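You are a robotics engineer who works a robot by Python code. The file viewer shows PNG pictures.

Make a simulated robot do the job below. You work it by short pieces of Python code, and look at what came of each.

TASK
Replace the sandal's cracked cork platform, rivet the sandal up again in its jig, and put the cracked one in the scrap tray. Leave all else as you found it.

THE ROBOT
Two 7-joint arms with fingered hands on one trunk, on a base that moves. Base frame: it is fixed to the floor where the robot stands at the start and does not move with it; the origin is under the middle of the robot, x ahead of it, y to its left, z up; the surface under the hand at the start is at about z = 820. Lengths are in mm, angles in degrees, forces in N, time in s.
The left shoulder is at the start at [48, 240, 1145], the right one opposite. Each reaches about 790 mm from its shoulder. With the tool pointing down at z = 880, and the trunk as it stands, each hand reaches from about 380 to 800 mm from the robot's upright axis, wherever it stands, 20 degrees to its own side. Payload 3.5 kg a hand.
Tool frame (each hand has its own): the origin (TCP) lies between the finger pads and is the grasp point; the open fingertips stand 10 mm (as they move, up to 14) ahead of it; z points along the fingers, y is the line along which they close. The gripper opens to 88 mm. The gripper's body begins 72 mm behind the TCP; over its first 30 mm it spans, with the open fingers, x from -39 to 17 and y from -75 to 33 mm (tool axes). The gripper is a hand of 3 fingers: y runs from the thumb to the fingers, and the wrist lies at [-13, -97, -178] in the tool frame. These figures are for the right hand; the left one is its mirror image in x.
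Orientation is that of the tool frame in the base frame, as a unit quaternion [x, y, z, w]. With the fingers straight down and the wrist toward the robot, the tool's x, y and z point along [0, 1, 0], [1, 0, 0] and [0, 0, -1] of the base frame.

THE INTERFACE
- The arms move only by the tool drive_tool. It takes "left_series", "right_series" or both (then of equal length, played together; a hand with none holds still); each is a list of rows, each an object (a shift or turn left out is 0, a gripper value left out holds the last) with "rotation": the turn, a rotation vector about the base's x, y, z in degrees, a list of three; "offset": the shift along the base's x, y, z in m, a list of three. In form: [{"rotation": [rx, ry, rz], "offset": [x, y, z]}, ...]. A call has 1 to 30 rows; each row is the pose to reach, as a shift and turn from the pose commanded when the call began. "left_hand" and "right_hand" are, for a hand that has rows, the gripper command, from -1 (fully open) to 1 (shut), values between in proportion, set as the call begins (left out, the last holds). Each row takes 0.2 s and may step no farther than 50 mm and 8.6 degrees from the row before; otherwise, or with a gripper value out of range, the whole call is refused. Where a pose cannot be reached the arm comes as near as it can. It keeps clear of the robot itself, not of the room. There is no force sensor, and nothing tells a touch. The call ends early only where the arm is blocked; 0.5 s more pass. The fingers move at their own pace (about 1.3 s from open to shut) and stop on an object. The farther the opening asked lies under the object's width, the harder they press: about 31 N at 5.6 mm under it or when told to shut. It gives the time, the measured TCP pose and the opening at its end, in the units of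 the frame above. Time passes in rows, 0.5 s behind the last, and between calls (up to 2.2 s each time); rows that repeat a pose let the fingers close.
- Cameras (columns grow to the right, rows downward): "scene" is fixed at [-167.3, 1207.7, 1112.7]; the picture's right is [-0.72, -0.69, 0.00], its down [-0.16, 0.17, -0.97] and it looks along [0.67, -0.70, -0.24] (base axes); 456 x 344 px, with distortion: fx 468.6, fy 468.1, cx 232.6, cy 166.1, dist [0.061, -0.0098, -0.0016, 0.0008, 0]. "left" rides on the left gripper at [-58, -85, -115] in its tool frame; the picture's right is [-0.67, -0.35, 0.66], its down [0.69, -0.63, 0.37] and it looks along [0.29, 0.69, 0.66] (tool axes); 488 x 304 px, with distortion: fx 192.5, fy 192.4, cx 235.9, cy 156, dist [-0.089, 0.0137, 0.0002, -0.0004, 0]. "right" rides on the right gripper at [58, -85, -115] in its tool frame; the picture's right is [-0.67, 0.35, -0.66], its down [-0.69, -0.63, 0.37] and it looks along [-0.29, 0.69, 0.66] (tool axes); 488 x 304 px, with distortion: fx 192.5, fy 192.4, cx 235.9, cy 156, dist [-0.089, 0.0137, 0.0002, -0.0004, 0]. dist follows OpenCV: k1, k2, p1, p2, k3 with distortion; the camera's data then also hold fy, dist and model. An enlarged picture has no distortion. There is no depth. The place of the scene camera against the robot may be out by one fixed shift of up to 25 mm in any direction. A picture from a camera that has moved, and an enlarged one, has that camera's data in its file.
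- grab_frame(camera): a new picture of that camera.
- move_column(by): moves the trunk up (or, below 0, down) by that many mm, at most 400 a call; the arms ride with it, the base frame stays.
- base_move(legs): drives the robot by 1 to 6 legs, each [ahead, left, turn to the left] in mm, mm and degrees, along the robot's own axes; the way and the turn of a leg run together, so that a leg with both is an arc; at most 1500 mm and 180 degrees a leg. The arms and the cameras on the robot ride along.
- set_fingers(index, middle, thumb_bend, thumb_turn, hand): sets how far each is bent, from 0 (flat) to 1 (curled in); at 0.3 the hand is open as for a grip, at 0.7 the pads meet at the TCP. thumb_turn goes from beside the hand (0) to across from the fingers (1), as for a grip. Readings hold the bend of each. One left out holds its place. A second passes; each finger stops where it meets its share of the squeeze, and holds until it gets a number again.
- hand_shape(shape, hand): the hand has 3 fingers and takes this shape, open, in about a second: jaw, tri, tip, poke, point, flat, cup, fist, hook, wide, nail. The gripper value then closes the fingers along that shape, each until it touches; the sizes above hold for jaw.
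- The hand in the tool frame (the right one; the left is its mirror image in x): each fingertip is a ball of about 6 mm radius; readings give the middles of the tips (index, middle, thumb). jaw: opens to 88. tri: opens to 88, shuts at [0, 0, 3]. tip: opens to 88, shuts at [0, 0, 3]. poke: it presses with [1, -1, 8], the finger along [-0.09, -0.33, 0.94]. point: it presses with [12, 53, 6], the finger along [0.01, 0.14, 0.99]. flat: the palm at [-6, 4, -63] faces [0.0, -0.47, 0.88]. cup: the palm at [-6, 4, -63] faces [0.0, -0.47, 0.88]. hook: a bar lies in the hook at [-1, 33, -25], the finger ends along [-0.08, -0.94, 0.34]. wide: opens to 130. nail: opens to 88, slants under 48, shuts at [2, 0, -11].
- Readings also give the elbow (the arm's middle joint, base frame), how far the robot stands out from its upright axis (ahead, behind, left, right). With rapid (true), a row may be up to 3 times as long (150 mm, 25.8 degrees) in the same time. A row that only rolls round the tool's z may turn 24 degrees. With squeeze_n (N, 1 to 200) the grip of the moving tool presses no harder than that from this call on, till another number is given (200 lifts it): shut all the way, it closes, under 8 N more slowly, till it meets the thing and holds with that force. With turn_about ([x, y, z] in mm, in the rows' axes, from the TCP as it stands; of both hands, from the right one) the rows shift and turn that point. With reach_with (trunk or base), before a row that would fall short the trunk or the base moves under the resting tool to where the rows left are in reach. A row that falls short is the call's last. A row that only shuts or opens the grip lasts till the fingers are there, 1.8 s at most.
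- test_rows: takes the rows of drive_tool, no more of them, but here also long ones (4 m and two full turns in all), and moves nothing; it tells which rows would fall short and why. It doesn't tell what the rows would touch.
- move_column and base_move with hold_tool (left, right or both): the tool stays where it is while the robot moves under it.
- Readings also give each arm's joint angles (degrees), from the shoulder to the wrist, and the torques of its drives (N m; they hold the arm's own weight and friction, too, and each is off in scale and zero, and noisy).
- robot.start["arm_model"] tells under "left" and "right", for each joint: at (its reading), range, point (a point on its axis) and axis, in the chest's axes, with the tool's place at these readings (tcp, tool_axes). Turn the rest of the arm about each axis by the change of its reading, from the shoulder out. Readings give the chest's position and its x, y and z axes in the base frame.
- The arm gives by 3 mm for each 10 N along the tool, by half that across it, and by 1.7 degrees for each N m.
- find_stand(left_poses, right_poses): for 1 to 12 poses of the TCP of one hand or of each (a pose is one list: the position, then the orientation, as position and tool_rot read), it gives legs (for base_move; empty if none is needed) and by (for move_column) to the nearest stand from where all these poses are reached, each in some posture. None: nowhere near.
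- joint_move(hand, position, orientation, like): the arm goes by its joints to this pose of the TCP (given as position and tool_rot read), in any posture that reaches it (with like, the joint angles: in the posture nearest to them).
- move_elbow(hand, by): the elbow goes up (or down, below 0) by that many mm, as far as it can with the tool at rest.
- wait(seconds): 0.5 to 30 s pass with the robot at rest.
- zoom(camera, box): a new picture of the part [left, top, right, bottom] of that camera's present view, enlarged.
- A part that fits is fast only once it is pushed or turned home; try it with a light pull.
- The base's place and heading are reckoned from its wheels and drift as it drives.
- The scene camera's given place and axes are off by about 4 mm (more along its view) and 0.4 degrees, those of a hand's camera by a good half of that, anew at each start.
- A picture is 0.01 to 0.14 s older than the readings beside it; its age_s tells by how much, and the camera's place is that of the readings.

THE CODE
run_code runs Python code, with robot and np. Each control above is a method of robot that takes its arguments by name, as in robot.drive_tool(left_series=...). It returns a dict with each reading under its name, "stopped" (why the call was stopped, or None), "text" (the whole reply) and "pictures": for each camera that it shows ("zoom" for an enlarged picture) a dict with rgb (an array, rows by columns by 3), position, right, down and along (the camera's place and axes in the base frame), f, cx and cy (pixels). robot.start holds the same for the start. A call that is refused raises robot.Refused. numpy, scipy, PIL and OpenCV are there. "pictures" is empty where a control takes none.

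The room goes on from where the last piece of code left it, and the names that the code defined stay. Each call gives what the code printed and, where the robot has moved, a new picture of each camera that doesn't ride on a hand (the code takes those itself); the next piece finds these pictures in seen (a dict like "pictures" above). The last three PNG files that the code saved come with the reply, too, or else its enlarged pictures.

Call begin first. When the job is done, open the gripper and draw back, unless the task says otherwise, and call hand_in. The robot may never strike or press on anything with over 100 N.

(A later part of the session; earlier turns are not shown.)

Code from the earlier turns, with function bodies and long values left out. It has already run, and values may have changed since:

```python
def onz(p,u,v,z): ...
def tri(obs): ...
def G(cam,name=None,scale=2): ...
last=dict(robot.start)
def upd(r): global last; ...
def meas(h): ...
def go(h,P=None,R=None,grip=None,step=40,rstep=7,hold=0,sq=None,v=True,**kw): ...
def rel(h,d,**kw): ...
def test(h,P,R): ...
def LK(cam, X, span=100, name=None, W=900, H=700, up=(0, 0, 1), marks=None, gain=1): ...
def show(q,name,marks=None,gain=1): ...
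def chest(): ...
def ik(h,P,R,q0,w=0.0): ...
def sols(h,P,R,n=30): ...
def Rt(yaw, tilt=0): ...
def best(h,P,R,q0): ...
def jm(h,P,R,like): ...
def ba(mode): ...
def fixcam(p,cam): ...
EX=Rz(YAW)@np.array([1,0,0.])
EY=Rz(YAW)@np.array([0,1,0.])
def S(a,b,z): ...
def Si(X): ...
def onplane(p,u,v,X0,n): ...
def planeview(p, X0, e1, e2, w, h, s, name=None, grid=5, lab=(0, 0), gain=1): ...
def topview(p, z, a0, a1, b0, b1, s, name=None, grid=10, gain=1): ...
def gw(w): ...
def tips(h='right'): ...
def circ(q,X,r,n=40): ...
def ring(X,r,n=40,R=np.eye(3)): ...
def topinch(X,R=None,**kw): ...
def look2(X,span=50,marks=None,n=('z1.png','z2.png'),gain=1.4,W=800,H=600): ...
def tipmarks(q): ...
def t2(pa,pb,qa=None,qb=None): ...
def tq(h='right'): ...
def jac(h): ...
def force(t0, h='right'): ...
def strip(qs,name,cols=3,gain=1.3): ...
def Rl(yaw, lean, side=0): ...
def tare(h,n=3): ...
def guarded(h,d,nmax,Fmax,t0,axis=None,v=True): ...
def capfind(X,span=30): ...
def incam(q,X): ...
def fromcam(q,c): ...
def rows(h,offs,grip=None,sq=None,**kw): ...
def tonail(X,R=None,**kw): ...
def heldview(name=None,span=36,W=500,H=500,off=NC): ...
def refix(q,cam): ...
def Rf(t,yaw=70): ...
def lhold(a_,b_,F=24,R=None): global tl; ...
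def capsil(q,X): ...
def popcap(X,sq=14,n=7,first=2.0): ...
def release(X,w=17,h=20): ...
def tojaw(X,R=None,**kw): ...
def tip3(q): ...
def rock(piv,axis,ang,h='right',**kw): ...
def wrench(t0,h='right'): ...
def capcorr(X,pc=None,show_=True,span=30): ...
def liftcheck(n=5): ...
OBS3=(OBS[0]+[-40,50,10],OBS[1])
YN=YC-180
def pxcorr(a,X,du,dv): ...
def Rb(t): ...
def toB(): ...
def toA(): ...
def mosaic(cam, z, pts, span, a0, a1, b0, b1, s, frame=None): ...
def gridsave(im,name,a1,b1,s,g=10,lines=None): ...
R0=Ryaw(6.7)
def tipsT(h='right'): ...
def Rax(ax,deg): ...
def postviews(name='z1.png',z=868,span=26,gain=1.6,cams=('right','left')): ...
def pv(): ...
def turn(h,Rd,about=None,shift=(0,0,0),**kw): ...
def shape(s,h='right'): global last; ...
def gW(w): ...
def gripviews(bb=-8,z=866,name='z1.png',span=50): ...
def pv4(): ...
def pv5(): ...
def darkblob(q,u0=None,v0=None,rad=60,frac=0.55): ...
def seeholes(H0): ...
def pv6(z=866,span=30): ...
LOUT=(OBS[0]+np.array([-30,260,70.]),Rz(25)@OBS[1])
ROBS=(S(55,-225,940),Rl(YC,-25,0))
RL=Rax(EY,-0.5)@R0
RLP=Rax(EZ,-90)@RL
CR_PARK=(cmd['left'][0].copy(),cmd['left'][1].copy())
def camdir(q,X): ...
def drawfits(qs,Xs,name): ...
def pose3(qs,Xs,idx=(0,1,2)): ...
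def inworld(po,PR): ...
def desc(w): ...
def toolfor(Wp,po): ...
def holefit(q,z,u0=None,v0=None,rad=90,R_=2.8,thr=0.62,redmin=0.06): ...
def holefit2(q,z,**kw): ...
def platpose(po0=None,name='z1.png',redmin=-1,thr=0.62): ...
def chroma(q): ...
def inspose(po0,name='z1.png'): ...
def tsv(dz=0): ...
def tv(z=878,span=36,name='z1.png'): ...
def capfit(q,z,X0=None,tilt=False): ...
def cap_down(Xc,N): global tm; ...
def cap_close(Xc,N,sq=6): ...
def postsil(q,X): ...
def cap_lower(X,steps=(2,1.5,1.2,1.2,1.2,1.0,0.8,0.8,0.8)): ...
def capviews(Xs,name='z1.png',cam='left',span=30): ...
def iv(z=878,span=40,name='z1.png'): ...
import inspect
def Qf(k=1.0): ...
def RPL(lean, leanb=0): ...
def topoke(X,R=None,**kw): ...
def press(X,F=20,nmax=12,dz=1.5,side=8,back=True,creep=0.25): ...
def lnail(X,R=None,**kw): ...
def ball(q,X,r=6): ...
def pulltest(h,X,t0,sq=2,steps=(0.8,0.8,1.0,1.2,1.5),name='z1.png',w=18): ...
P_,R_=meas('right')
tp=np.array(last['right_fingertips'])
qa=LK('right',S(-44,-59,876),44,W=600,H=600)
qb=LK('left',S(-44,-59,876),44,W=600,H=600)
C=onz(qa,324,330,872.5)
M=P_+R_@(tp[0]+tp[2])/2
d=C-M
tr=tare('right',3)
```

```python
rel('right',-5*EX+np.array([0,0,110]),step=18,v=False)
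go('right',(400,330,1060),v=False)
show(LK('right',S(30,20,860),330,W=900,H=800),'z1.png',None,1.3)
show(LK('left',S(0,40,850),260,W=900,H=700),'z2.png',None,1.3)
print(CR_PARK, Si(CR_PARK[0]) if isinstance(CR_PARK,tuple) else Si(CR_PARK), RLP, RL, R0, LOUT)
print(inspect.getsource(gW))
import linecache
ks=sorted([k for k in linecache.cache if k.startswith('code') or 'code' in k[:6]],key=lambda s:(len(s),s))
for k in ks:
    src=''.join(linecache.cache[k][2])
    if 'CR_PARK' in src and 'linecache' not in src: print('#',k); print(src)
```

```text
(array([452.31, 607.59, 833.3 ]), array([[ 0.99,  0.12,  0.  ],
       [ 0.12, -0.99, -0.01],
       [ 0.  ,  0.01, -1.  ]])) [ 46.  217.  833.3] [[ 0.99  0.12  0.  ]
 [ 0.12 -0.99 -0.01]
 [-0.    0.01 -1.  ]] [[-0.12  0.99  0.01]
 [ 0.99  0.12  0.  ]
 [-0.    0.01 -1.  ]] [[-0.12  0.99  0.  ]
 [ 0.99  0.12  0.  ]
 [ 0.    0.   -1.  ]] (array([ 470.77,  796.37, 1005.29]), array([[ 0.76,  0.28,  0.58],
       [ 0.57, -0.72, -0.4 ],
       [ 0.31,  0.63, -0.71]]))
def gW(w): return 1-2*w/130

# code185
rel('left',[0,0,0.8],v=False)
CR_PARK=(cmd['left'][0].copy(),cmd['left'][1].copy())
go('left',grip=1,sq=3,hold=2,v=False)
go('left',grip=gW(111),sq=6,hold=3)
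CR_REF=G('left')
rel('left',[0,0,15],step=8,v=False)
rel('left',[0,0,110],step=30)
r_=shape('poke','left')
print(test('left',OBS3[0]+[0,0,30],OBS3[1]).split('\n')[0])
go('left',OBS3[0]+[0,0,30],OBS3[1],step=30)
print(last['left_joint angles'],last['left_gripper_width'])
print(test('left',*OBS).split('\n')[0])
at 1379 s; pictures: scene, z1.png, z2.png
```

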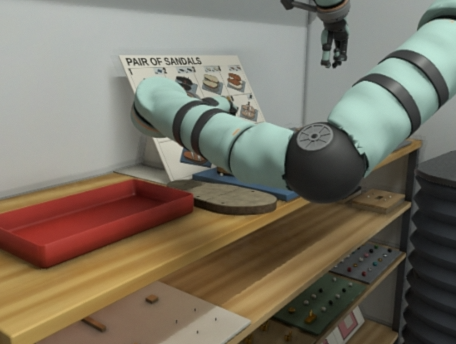

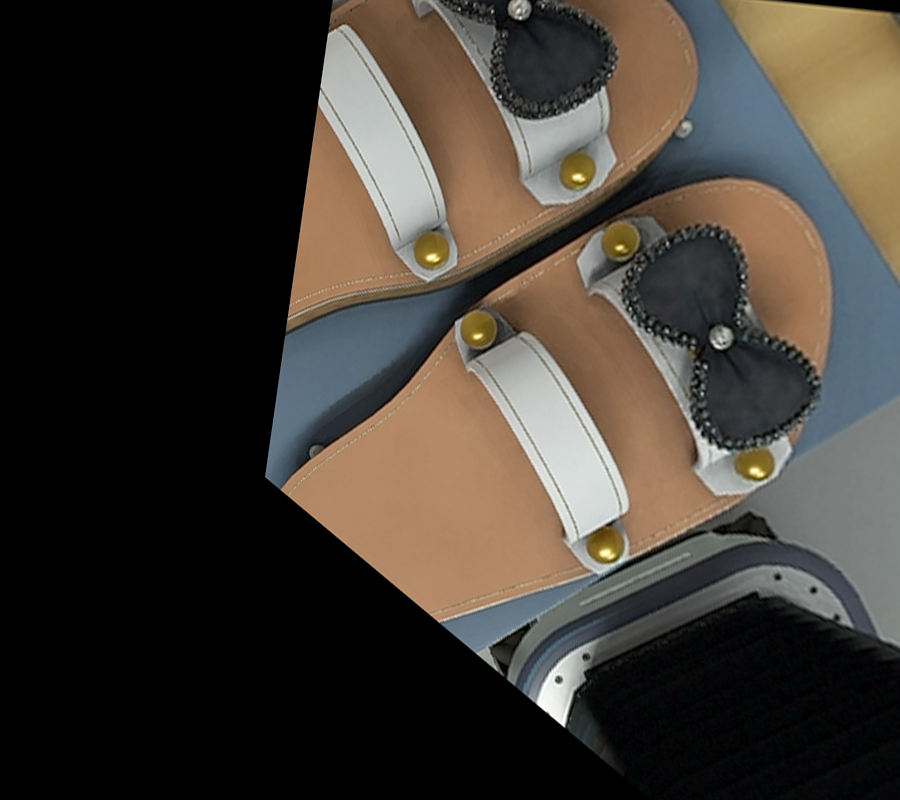

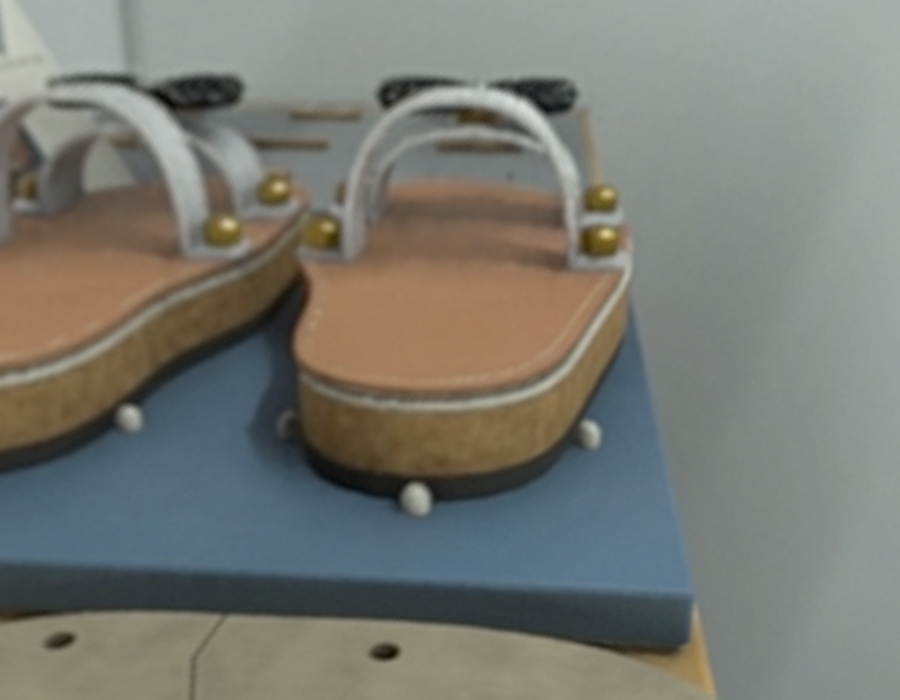

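```python
shape('jaw','right'); toB(); go('right',S(100,-110,1050),ROBS[1])
go('left',OBS3[0]+[0,0,50],v=False)
go('left',sq=10,hold=1,v=False); shape('wide','left')
go('left',CR_PARK[0]+[0,0,140],RLP,grip=gW(113),sq=8,step=30); print(last['left_joint angles'],last['left_elbow'])
go('left',CR_PARK[0]+[0,0,45],RLP,step=25)
l=G('left','l.png',2)
r=LK('right',S(90,330,840),420,'z1.png',W=1000,H=700,gain=1.3)
topview(l,842.5,-100,200,140,300,3,'t.png',grid=10,gain=1.3)
print([Si(t).round(1) for t in tips('left')])
```

```text
None right P=[ 431.4  249.7 1100.2] dP=[ 1.4 -0.3  0.2] dR=[ 0.08 -0.14 -0.13] w=80.9 [93.9, 59.1, -58.6, 118.1, 112.6, -77.3, 45.5]
right P=[ 542.8  290.2 1049.6] dP=[-1.29  1.08 -0.4 ] dR=[0.11 0.25 0.17] w=80.9
left P=[453.  606.2 974.8] dP=[ 0.69 -1.39  1.5 ] dR=[ 0.03  0.26 -0.05] w=111.8
[39.6, 75.1, -21.1, 97.7, 141.8, -97.1, -28.7] [185.6, 794.6, 1107.0]
left P=[453.5 604.7 877.5] dP=[ 1.19 -2.89 -0.8 ] dR=[ 0.03  0.15 -0.05] w=111.9
[array([ 41.6, 152.2, 883.6]), array([ 55.8, 152.2, 881.9]), array([ 46.8, 277.3, 882.7])]
at 1398 s; pictures: scene, l.png, z1.png, t.png
```

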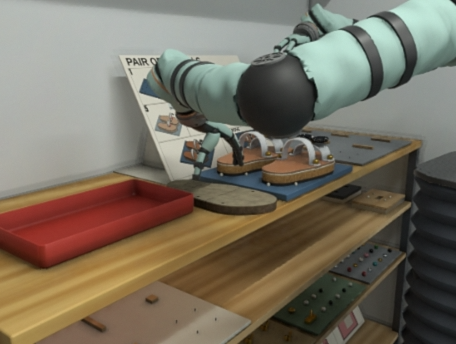

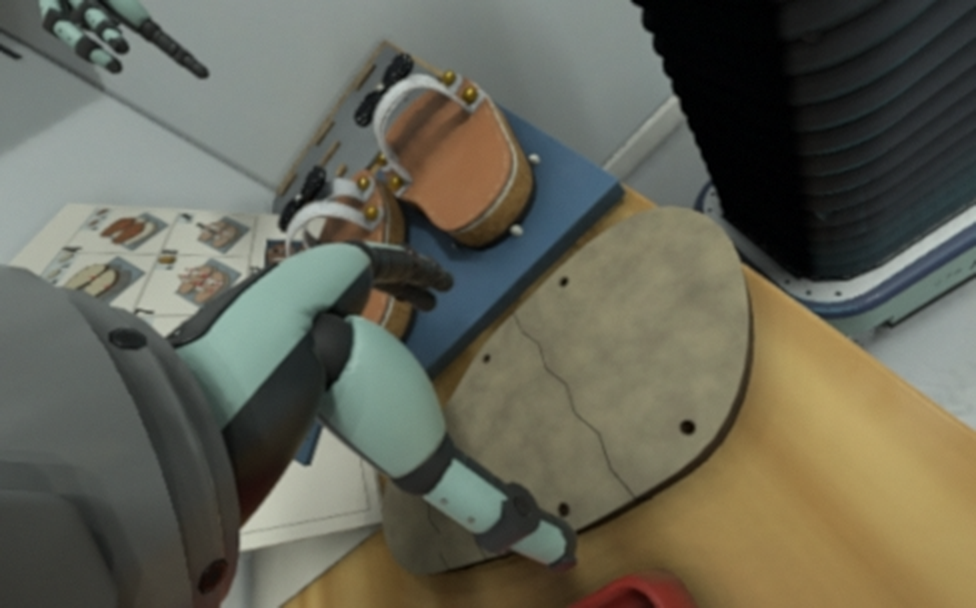

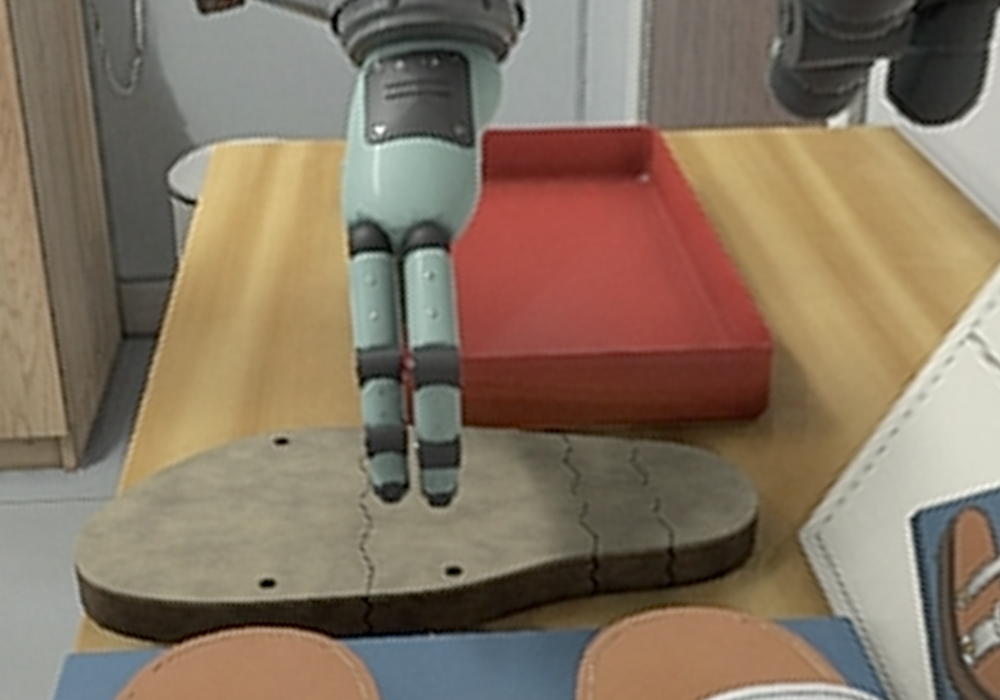

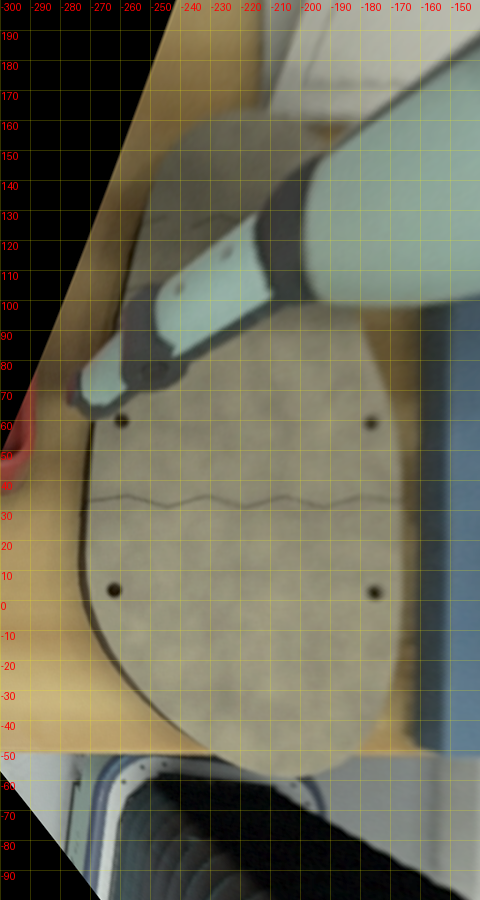

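```python
ql=LK('left',S(30,165,836),110,W=800,H=600); qr=LK('right',S(30,165,836),110,W=800,H=600)
tp=tips('left')
show(ql,'z1.png',[ball(ql,t) for t in tp[:2]],1.4); show(qr,'z2.png',[ball(qr,t) for t in tp[:2]],1.4)
topview(l,836,-30,110,130,300,5,'t.png',grid=10,gain=1.3)
print(last['left_fingertips'],Si(l['position']))
```

```text
[[-5.2, 61.8, -5.6], [9.0, 61.8, -3.9], [-0.1, -63.3, -5.7]] [-10.04 301.42 990.1 ]
at 1400 s; pictures: z1.png, z2.png, t.png
```

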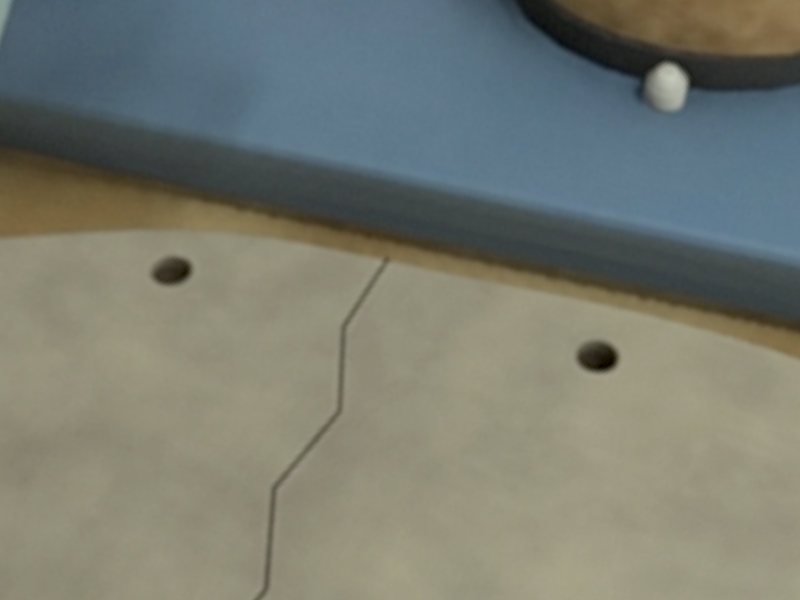

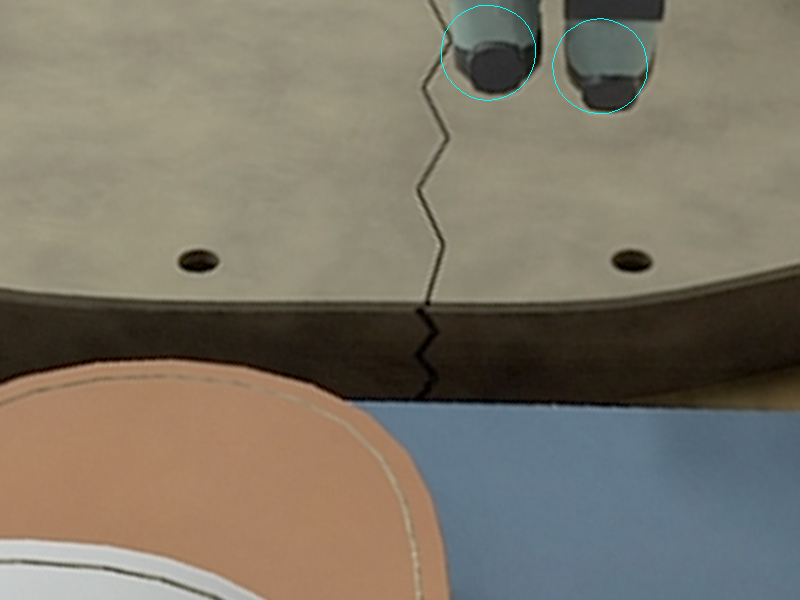

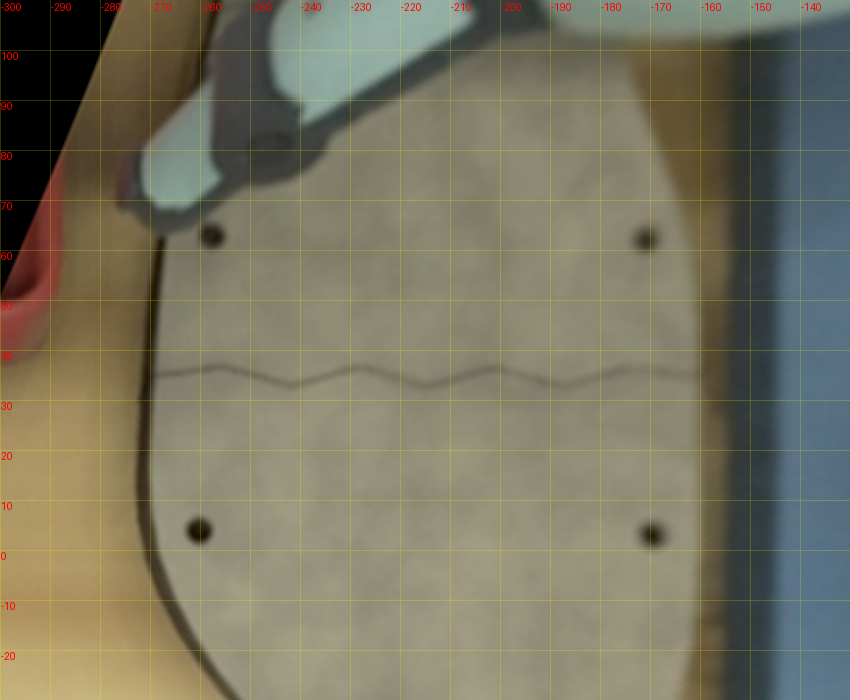

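```python
go('left',S(46,216.3,862),RLP,grip=gW(116),sq=8,hold=2,v=False); t0=tare('left')
print([Si(t).round(1) for t in tips('left')])
for z in [852,845,840,836,832.5]:
    go('left',S(46,216.3,z),RLP,v=False); f=force(t0,'left'); print(z,f.round(1))
    if f[2]>3: break
print([Si(t).round(1) for t in tips('left')])
l=G('left','l.png',2); LK('right',S(46,210,836),200,'z1.png',W=900,H=600,gain=1.4);
```

```text
[array([ 42.2, 151.2, 867. ]), array([ 56.4, 150.1, 865.5]), array([ 48.4, 280.5, 866.1])]
852 [-0.4  0.3  0.5]
845 [-0.1  0.8  1.2]
840 [-0.6  0.5  0.5]
836 [ 0.8 -0.1  0.2]
832.5 [0.3 1.  1.4]
[array([ 42.5, 152.3, 839.9]), array([ 56.7, 151.3, 838.4]), array([ 49. , 281.7, 838.8])]
at 1409 s; pictures: scene, l.png, z1.png
```

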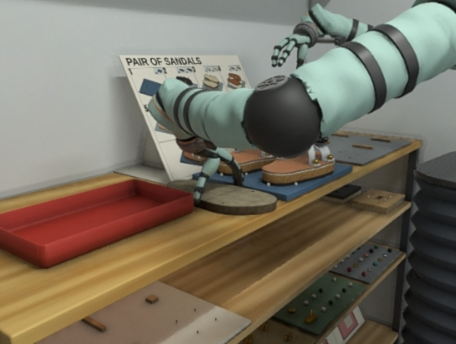

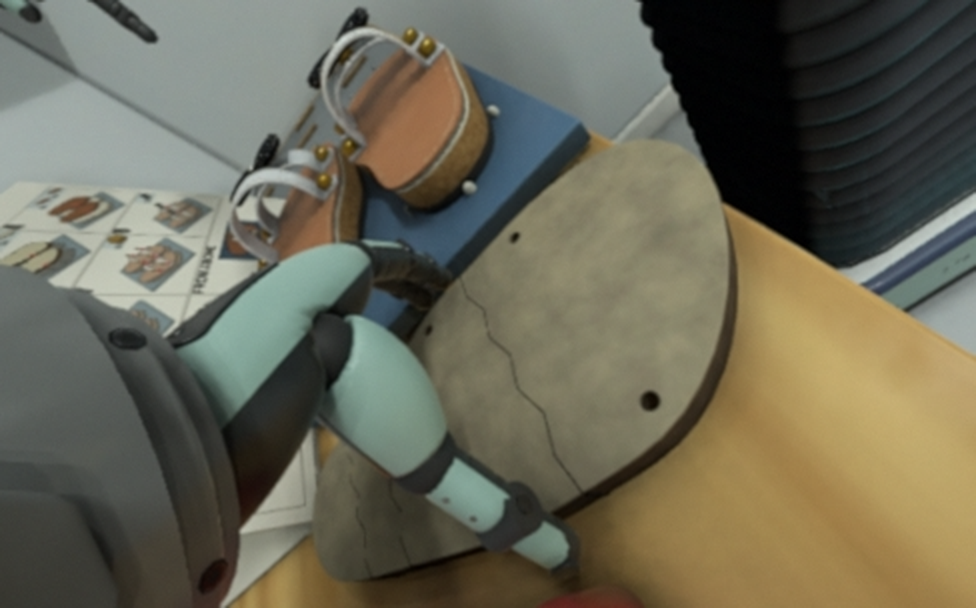

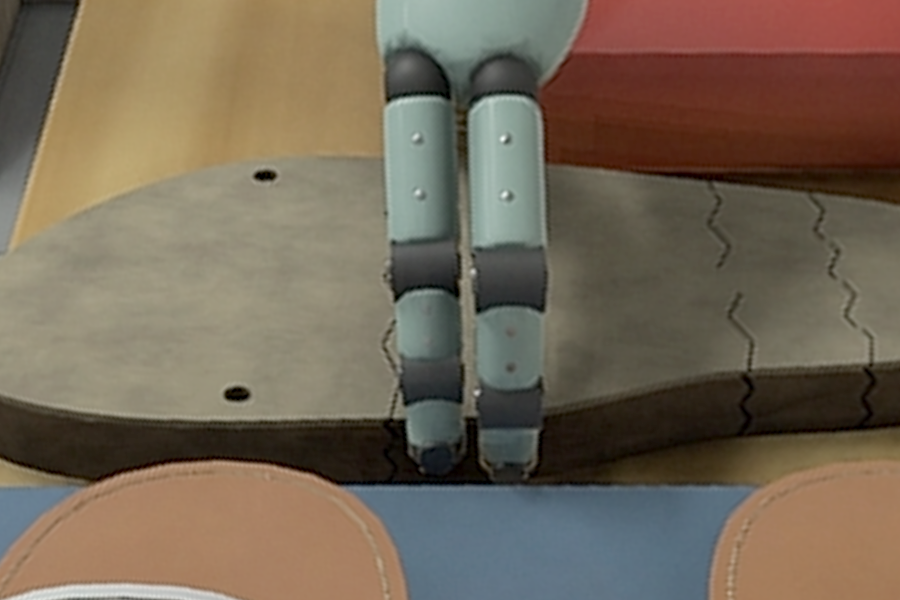

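```python
go('left',S(46,216.5,830.3),RLP,v=False); print(force(t0,'left').round(1))
go('left',grip=1,sq=7,hold=6,v=False)
go('left',grip=1,sq=15,hold=3); print(force(t0,'left').round(1),last['left_fingertips'])
q1=LK('right',S(46,210,836),280,None,W=1100,H=400)
rel('left',[0,0,5],step=2.5,v=False); print(force(t0,'left').round(1),last['left_fingertips'])
rel('left',[0,0,8],step=3,v=False); print(force(t0,'left').round(1),last['left_fingertips'])
q2=LK('right',S(46,210,840),280,None,W=1100,H=400)
upd(robot.wait(seconds=3))
q3=LK('right',S(46,210,840),280,None,W=1100,H=400)
strip([q1,q2,q3],'z1.png',cols=1,gain=1.4)
q=LK('scene',S(46,215,840),380,'z2.png',W=1000,H=500,gain=1.4)
```

```text
[0.5 0.5 1.2]
left P=[453.9 606.1 831.4] dP=[ 1.53 -0.99  1.1 ] dR=[ 0.03  0.26 -0.16] w=103.9
[0.3 0.8 2.5] [[-4.4, 57.2, -1.5], [8.2, 55.1, -1.4], [-0.1, -59.2, -3.7]]
[ 0.2  0.5 -0.2] [[-4.4, 57.2, -1.5], [8.2, 55.1, -1.4], [-1.2, -59.6, -4.1]]
[ 1.1 -0.9 -2.5] [[-4.4, 57.2, -1.5], [8.2, 55.1, -1.4], [0.3, -60.8, -4.3]]
at 1423 s; pictures: scene, z1.png, z2.png
```

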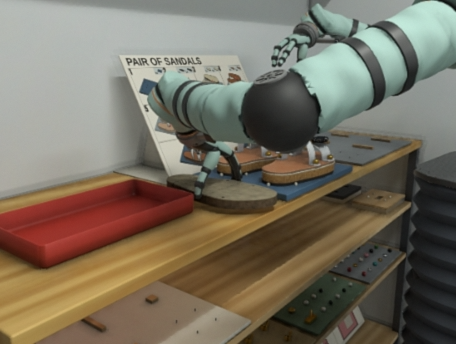

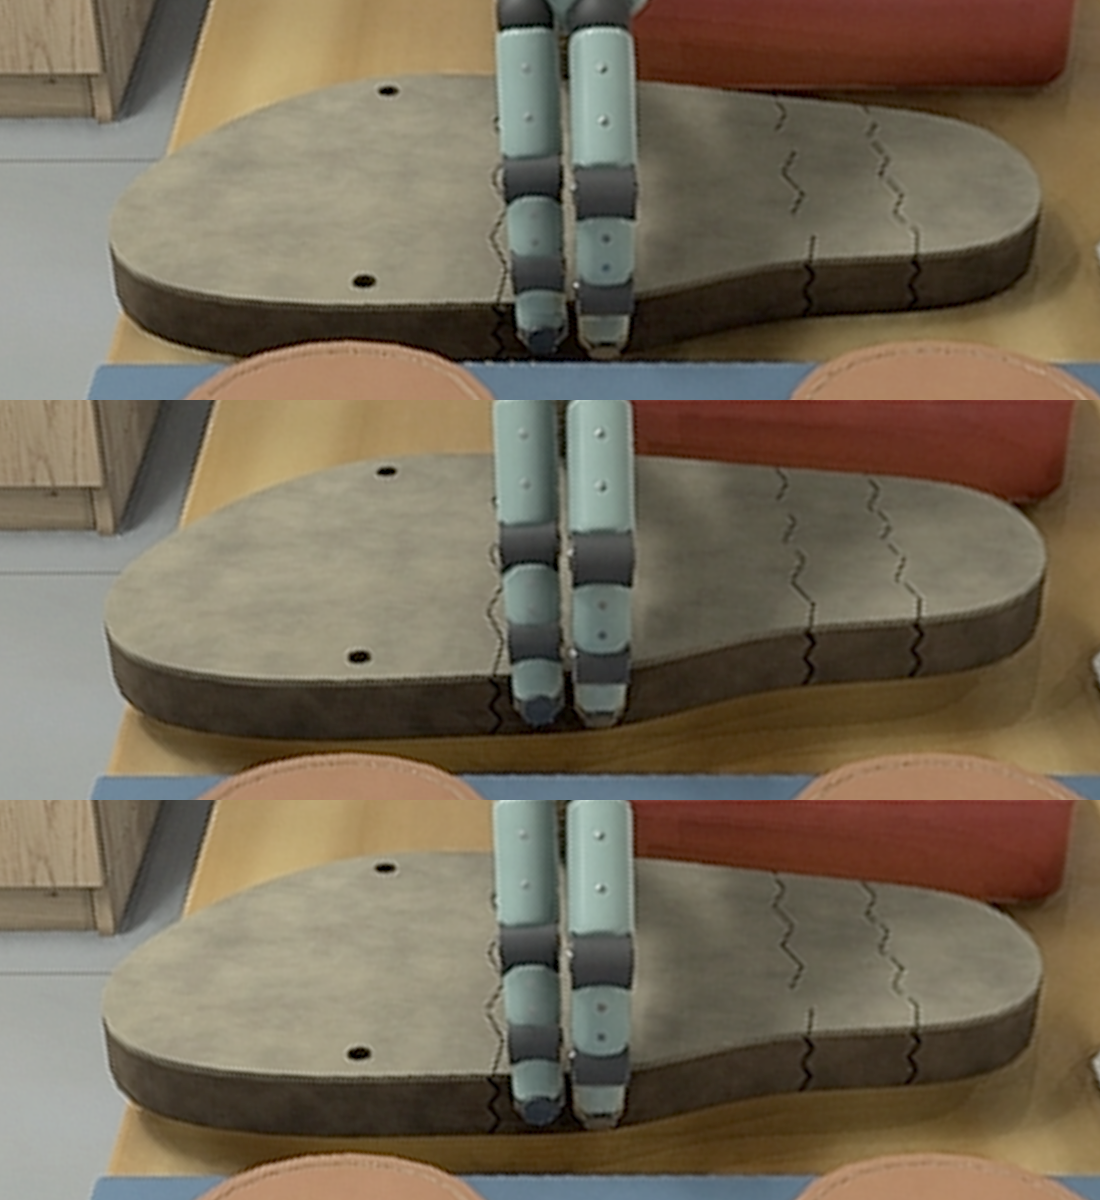

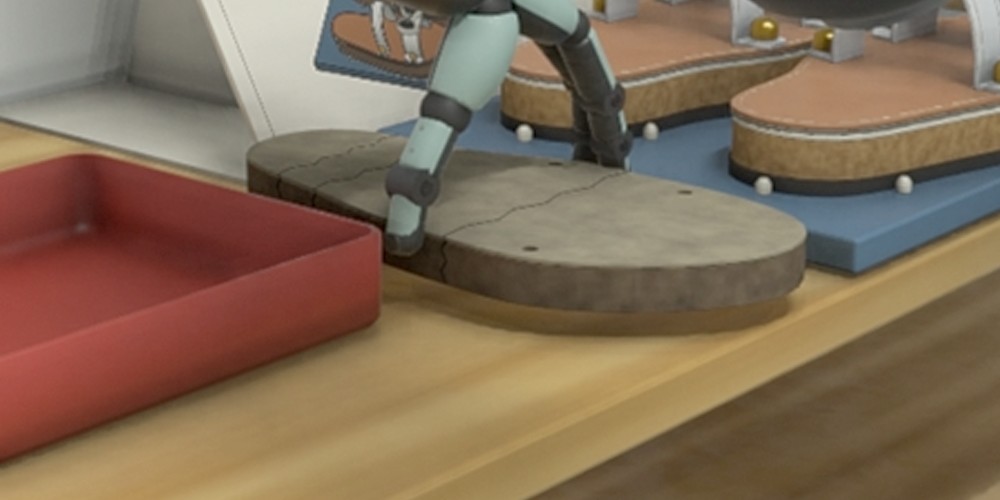

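```python
rel('left',[0,0,45],step=8); print(last['left_fingertips'])
for uv in [(772,348),(655,126),(470,357),(484,130)]: print([Si(onz(r,*uv,z)).round(0) for z in (850,855)])
q=LK('scene',S(115,440,840),460,'z2.png',W=1000,H=500,gain=1.4)
r2=LK('right',S(110,430,840),330,'z1.png',W=1000,H=600,gain=1.3)
```

```text
left P=[454.  605.1 888. ] dP=[ 1.63 -1.99 -0.3 ] dR=[0.03 0.26 0.07] w=102.7
[[-5.4, 57.6, -2.1], [9.3, 55.3, 0.3], [-0.9, -59.6, -3.2]]
[array([198., 302., 850.]), array([196., 292., 855.])]
[array([203., 597., 850.]), array([200., 582., 855.])]
[array([ 76., 304., 850.]), array([ 75., 294., 855.])]
[array([103., 598., 850.]), array([102., 583., 855.])]
at 1428 s; pictures: scene, z2.png, z1.png
```

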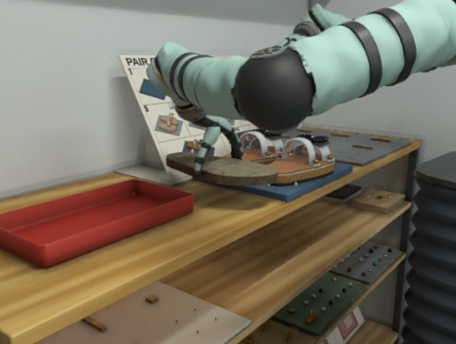

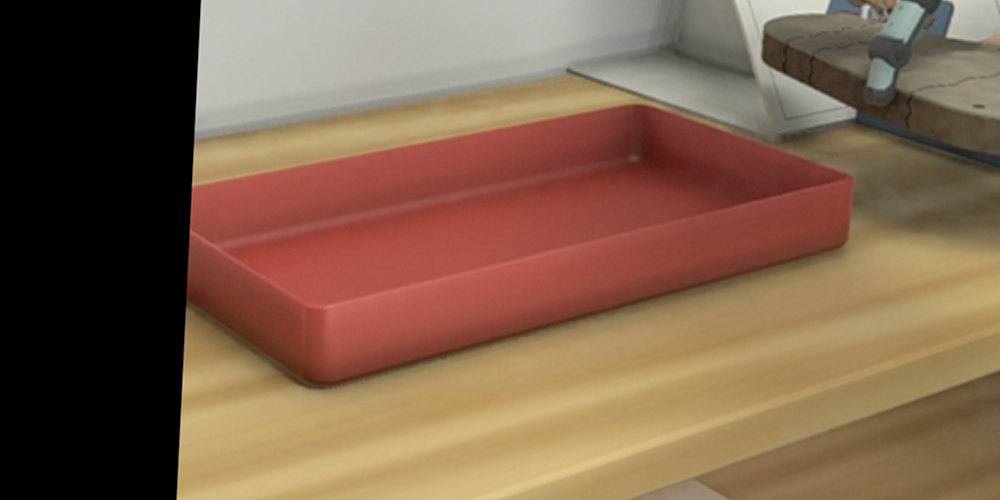

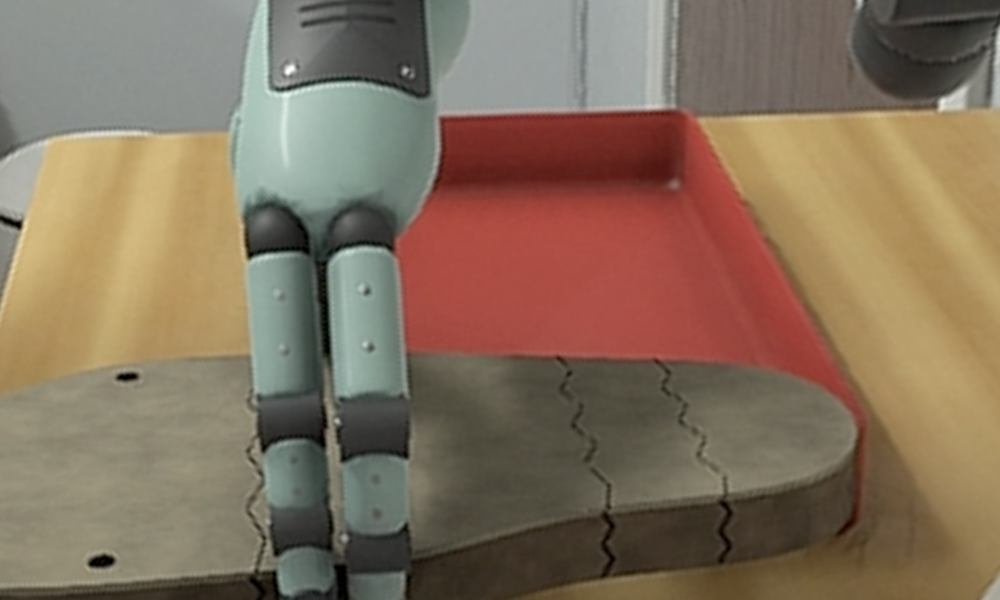

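```python
print(test('left',S(112,430,892),RL).split('\n')[0]); print(test('left',S(112,430,833),RL).split('\n')[0])
go('left',S(50,300,892),RLP,step=12); print(last['left_fingertips'],last['left_joint angles'])
go('left',S(110,430,892),RL,step=12,rstep=3.5); print(last['left_fingertips'],last['left_joint angles'],last['left_elbow'])
l=G('left','l.png',2)
r2=LK('right',S(110,430,860),300,'z1.png',W=1000,H=600,gain=1.3)
q=LK('scene',S(115,440,860),420,'z2.png',W=1000,H=500,gain=1.4)
```

```text
every row is in reach
every row is in reach
left P=[448.1 689.3 892.8] dP=[ 1.5  -1.19  0.8 ] dR=[0.03 0.26 0.07] w=101.7
[[-5.4, 57.6, -2.1], [9.3, 55.3, 0.3], [0.3, -60.1, -4.1]] [29.1, 72.5, -18.4, 83.5, 141.2, -98.8, -47.9]
left P=[492.5 825.7 891.9] dP=[ 1.48 -0.9  -0.1 ] dR=[-0.18 -0.16  0.19] w=101.3
[[-5.3, 56.6, -2.0], [9.3, 55.3, 0.3], [0.3, -60.1, -4.1]] [16.4, 86.8, -19.7, 89.2, 89.0, -48.7, 30.2] [108.3, 822.1, 1130.2]
at 1440 s; pictures: scene, l.png, z1.png, z2.png
```

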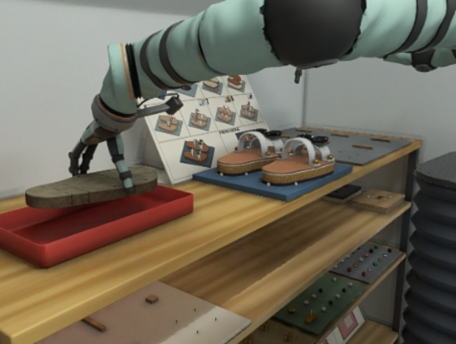

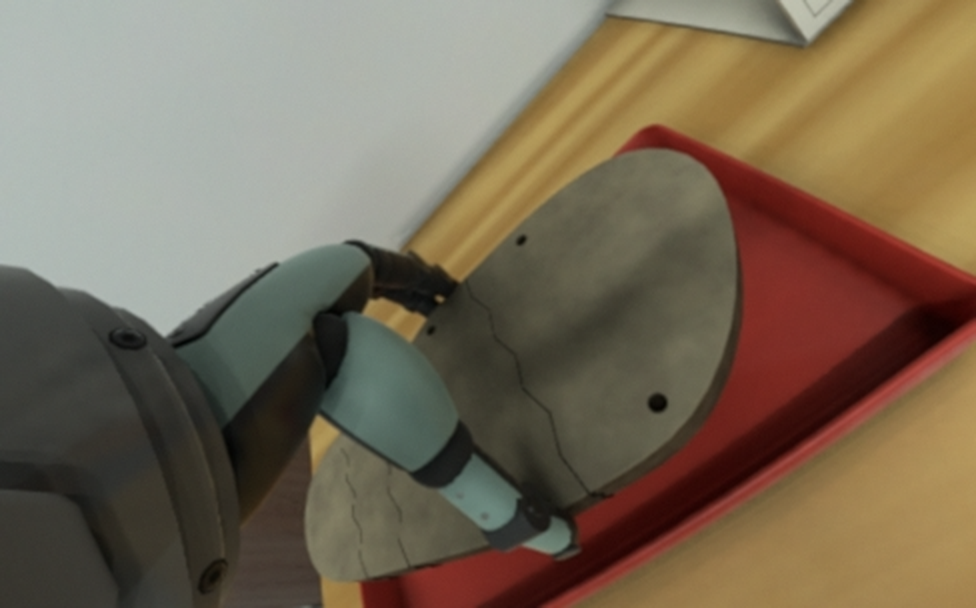

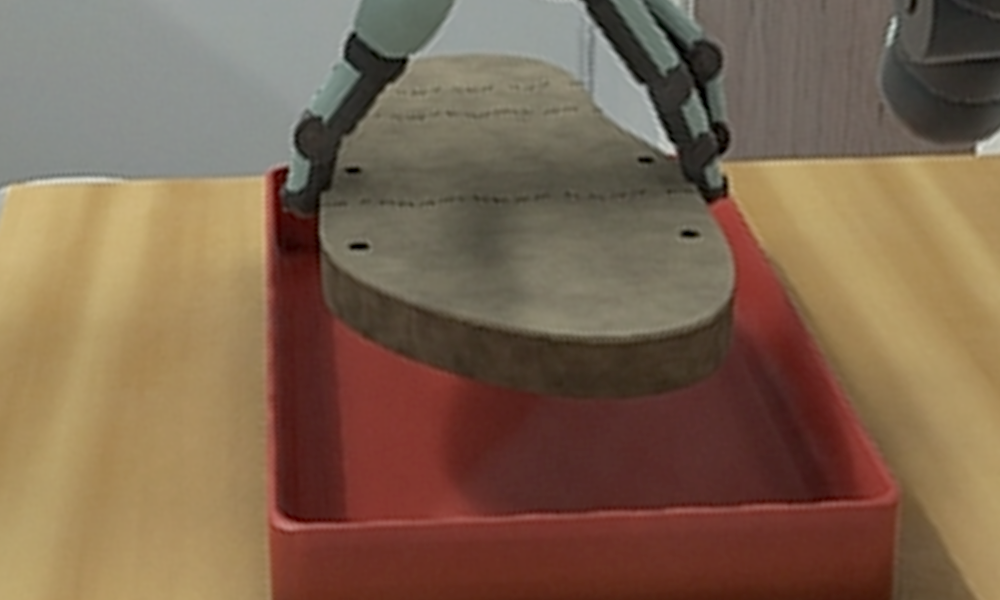

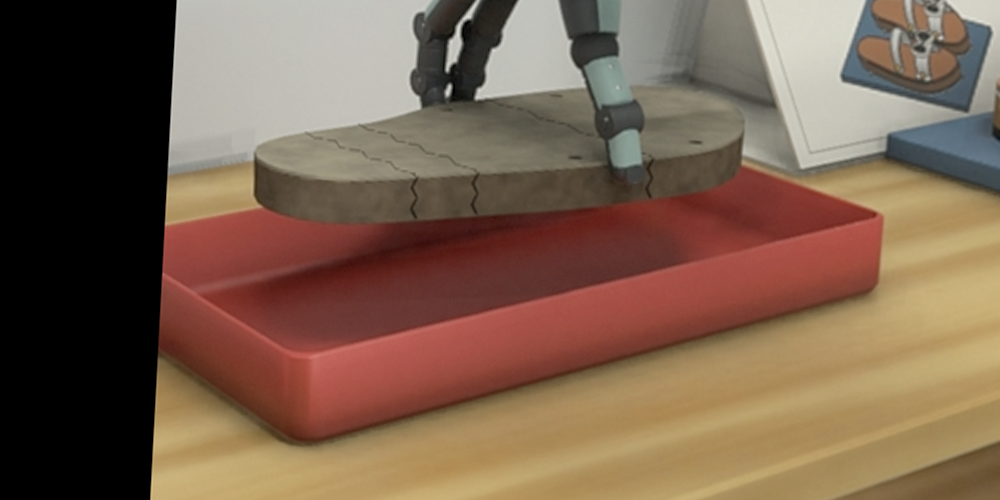

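```python
for uv in [(272,527),(897,497),(268,172)]: print([Si(onz(r2,*uv,z)).round(0) for z in (850,855)])
X,e=tri([(r2,892,497),(l,655/2,127/2)]); print(Si(X),e)
topview(l,X[2],10,230,270,610,3,'t.png',grid=10,gain=1.3)
print([Si(t).round(1) for t in tips('left')])
print(Si(onz(l,668/2,150/2,899)),Si(onz(l,335/2,581/2,901)))
```

```text
[array([ 40., 305., 850.]), array([ 40., 295., 855.])]
[array([200., 306., 850.]), array([197., 296., 855.])]
[array([ 42., 593., 850.]), array([ 42., 577., 855.])]
[193.49 294.27 853.82] [2.48 2.48]
[array([168. , 423.8, 894.5]), array([166.6, 438.4, 892.2]), array([ 51.2, 429. , 895.3])]
[128.56 322.66 899.  ] [ 82.96 531.86 901.  ]
at 1440 s; pictures: t.png
```

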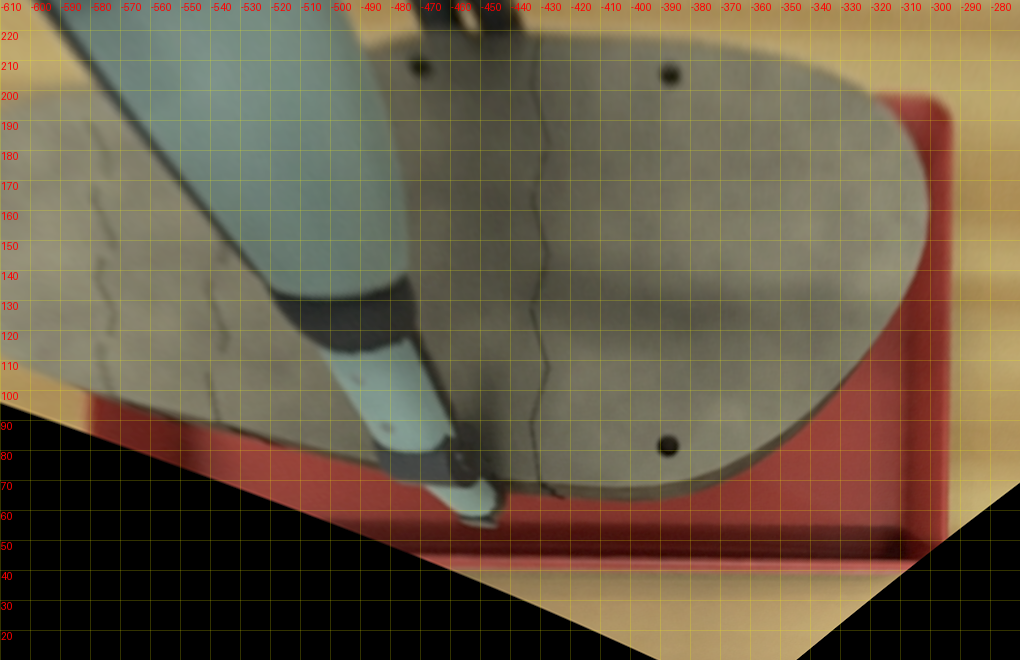

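```python
go('left',S(120,430,885),RL,step=8,v=False); t0=tare('left')
for z in [872,860,850,843,839,837,835.5,834,832.5,831]:
    go('left',S(120,430,z),RL,step=6,v=False); f=force(t0,'left'); print(z,f.round(1))
    if f[2]>3.2 or np.hypot(f[0],f[1])>4: break
print([Si(t).round(1) for t in tips('left')])
l=G('left','l.png',2)
r2=LK('right',S(118,430,845),260,'z1.png',W=1000,H=600,gain=1.3)
q=LK('scene',S(115,440,850),400,'z2.png',W=1000,H=500,gain=1.4)
```

```text
872 [ 1.5 -0.2 -1.2]
860 [-0.5  0.3  1.5]
850 [ 0.2  0.3 -0.3]
843 [-1.  -0.1  1.1]
839 [-0.3 -0.1  0.5]
837 [ 0.8 -0.1 -0.1]
835.5 [ 1.3  0.3 -0.6]
834 [0.3 0.7 3.5]
[array([179.3, 423.5, 839.8]), array([177. , 437.9, 837.6]), array([ 61.8, 428.2, 840.6])]
at 1454 s; pictures: scene, l.png, z1.png, z2.png
```

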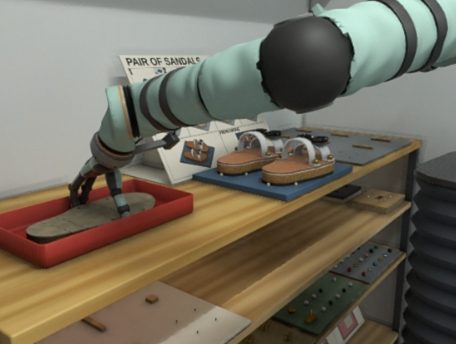

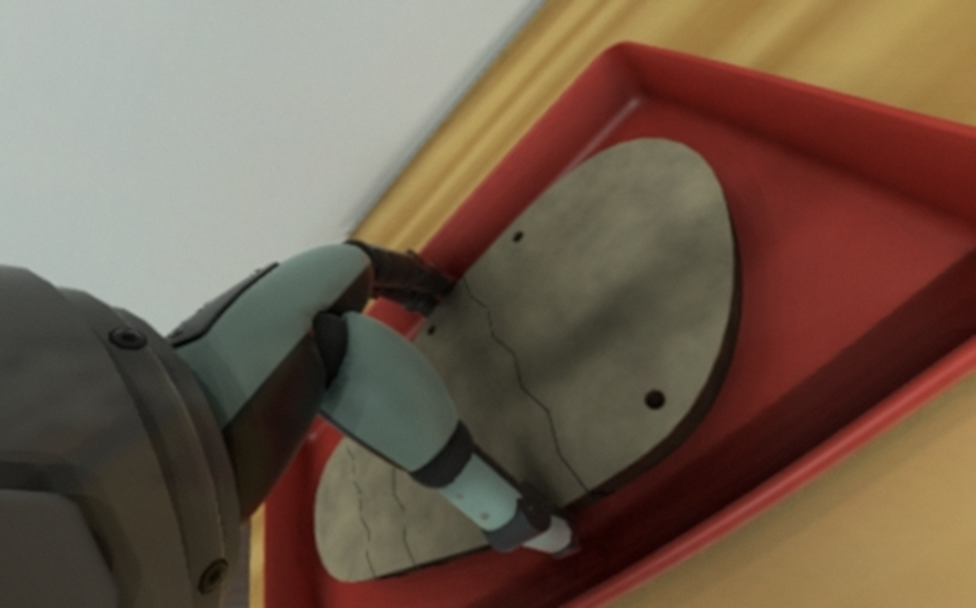

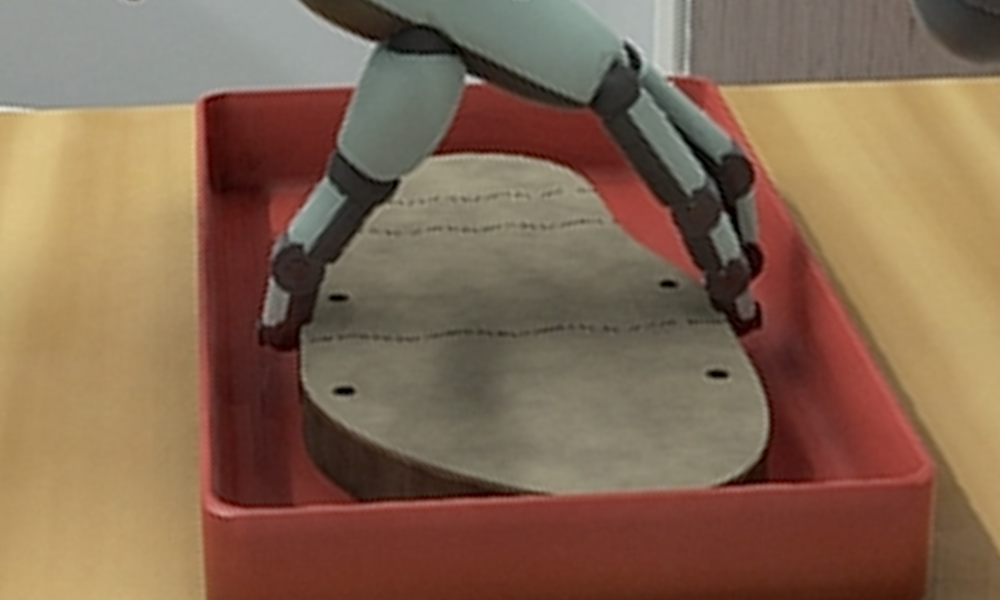

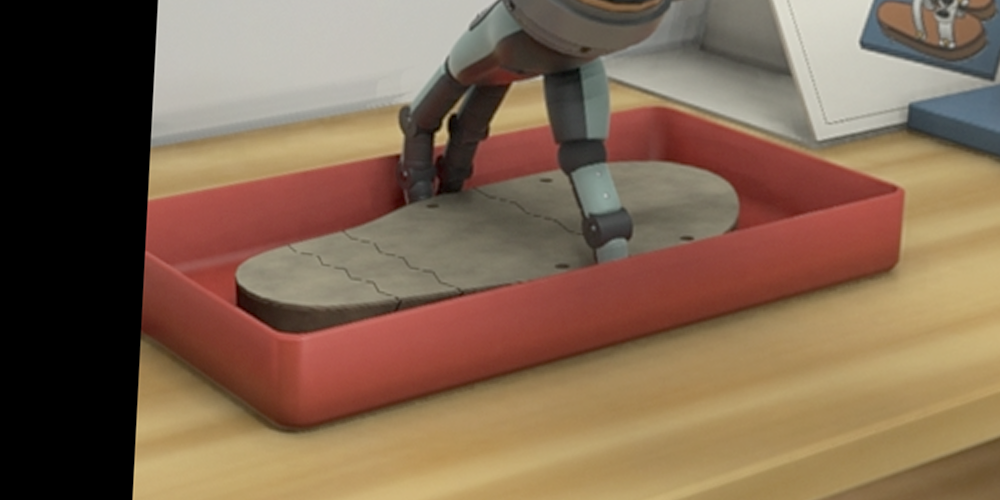

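```python
go('left',grip=1,sq=3,hold=2,v=False)
go('left',grip=gW(111),sq=6,hold=3); print(force(t0,'left').round(1))
rel('left',[0,0,25],step=8,v=False); print(force(t0,'left').round(1))
rel('left',[0,0,130],step=30)
l=G('left','l.png',2)
r2=LK('right',S(118,430,845),260,'z1.png',W=1000,H=600,gain=1.3)
```

```text
left P=[501.2 825.4 835.2] dP=[ 0.25 -2.37  1.2 ] dR=[-0.18 -0.16  0.11] w=111.7
[-0.1  0.   0.7]
[0.2 0.1 1.2]
left P=[502.4 824.7 988.6] dP=[ 1.45 -3.07 -0.4 ] dR=[-0.11 -0.07  0.11] w=111.9
at 1463 s; pictures: scene, l.png, z1.png
```

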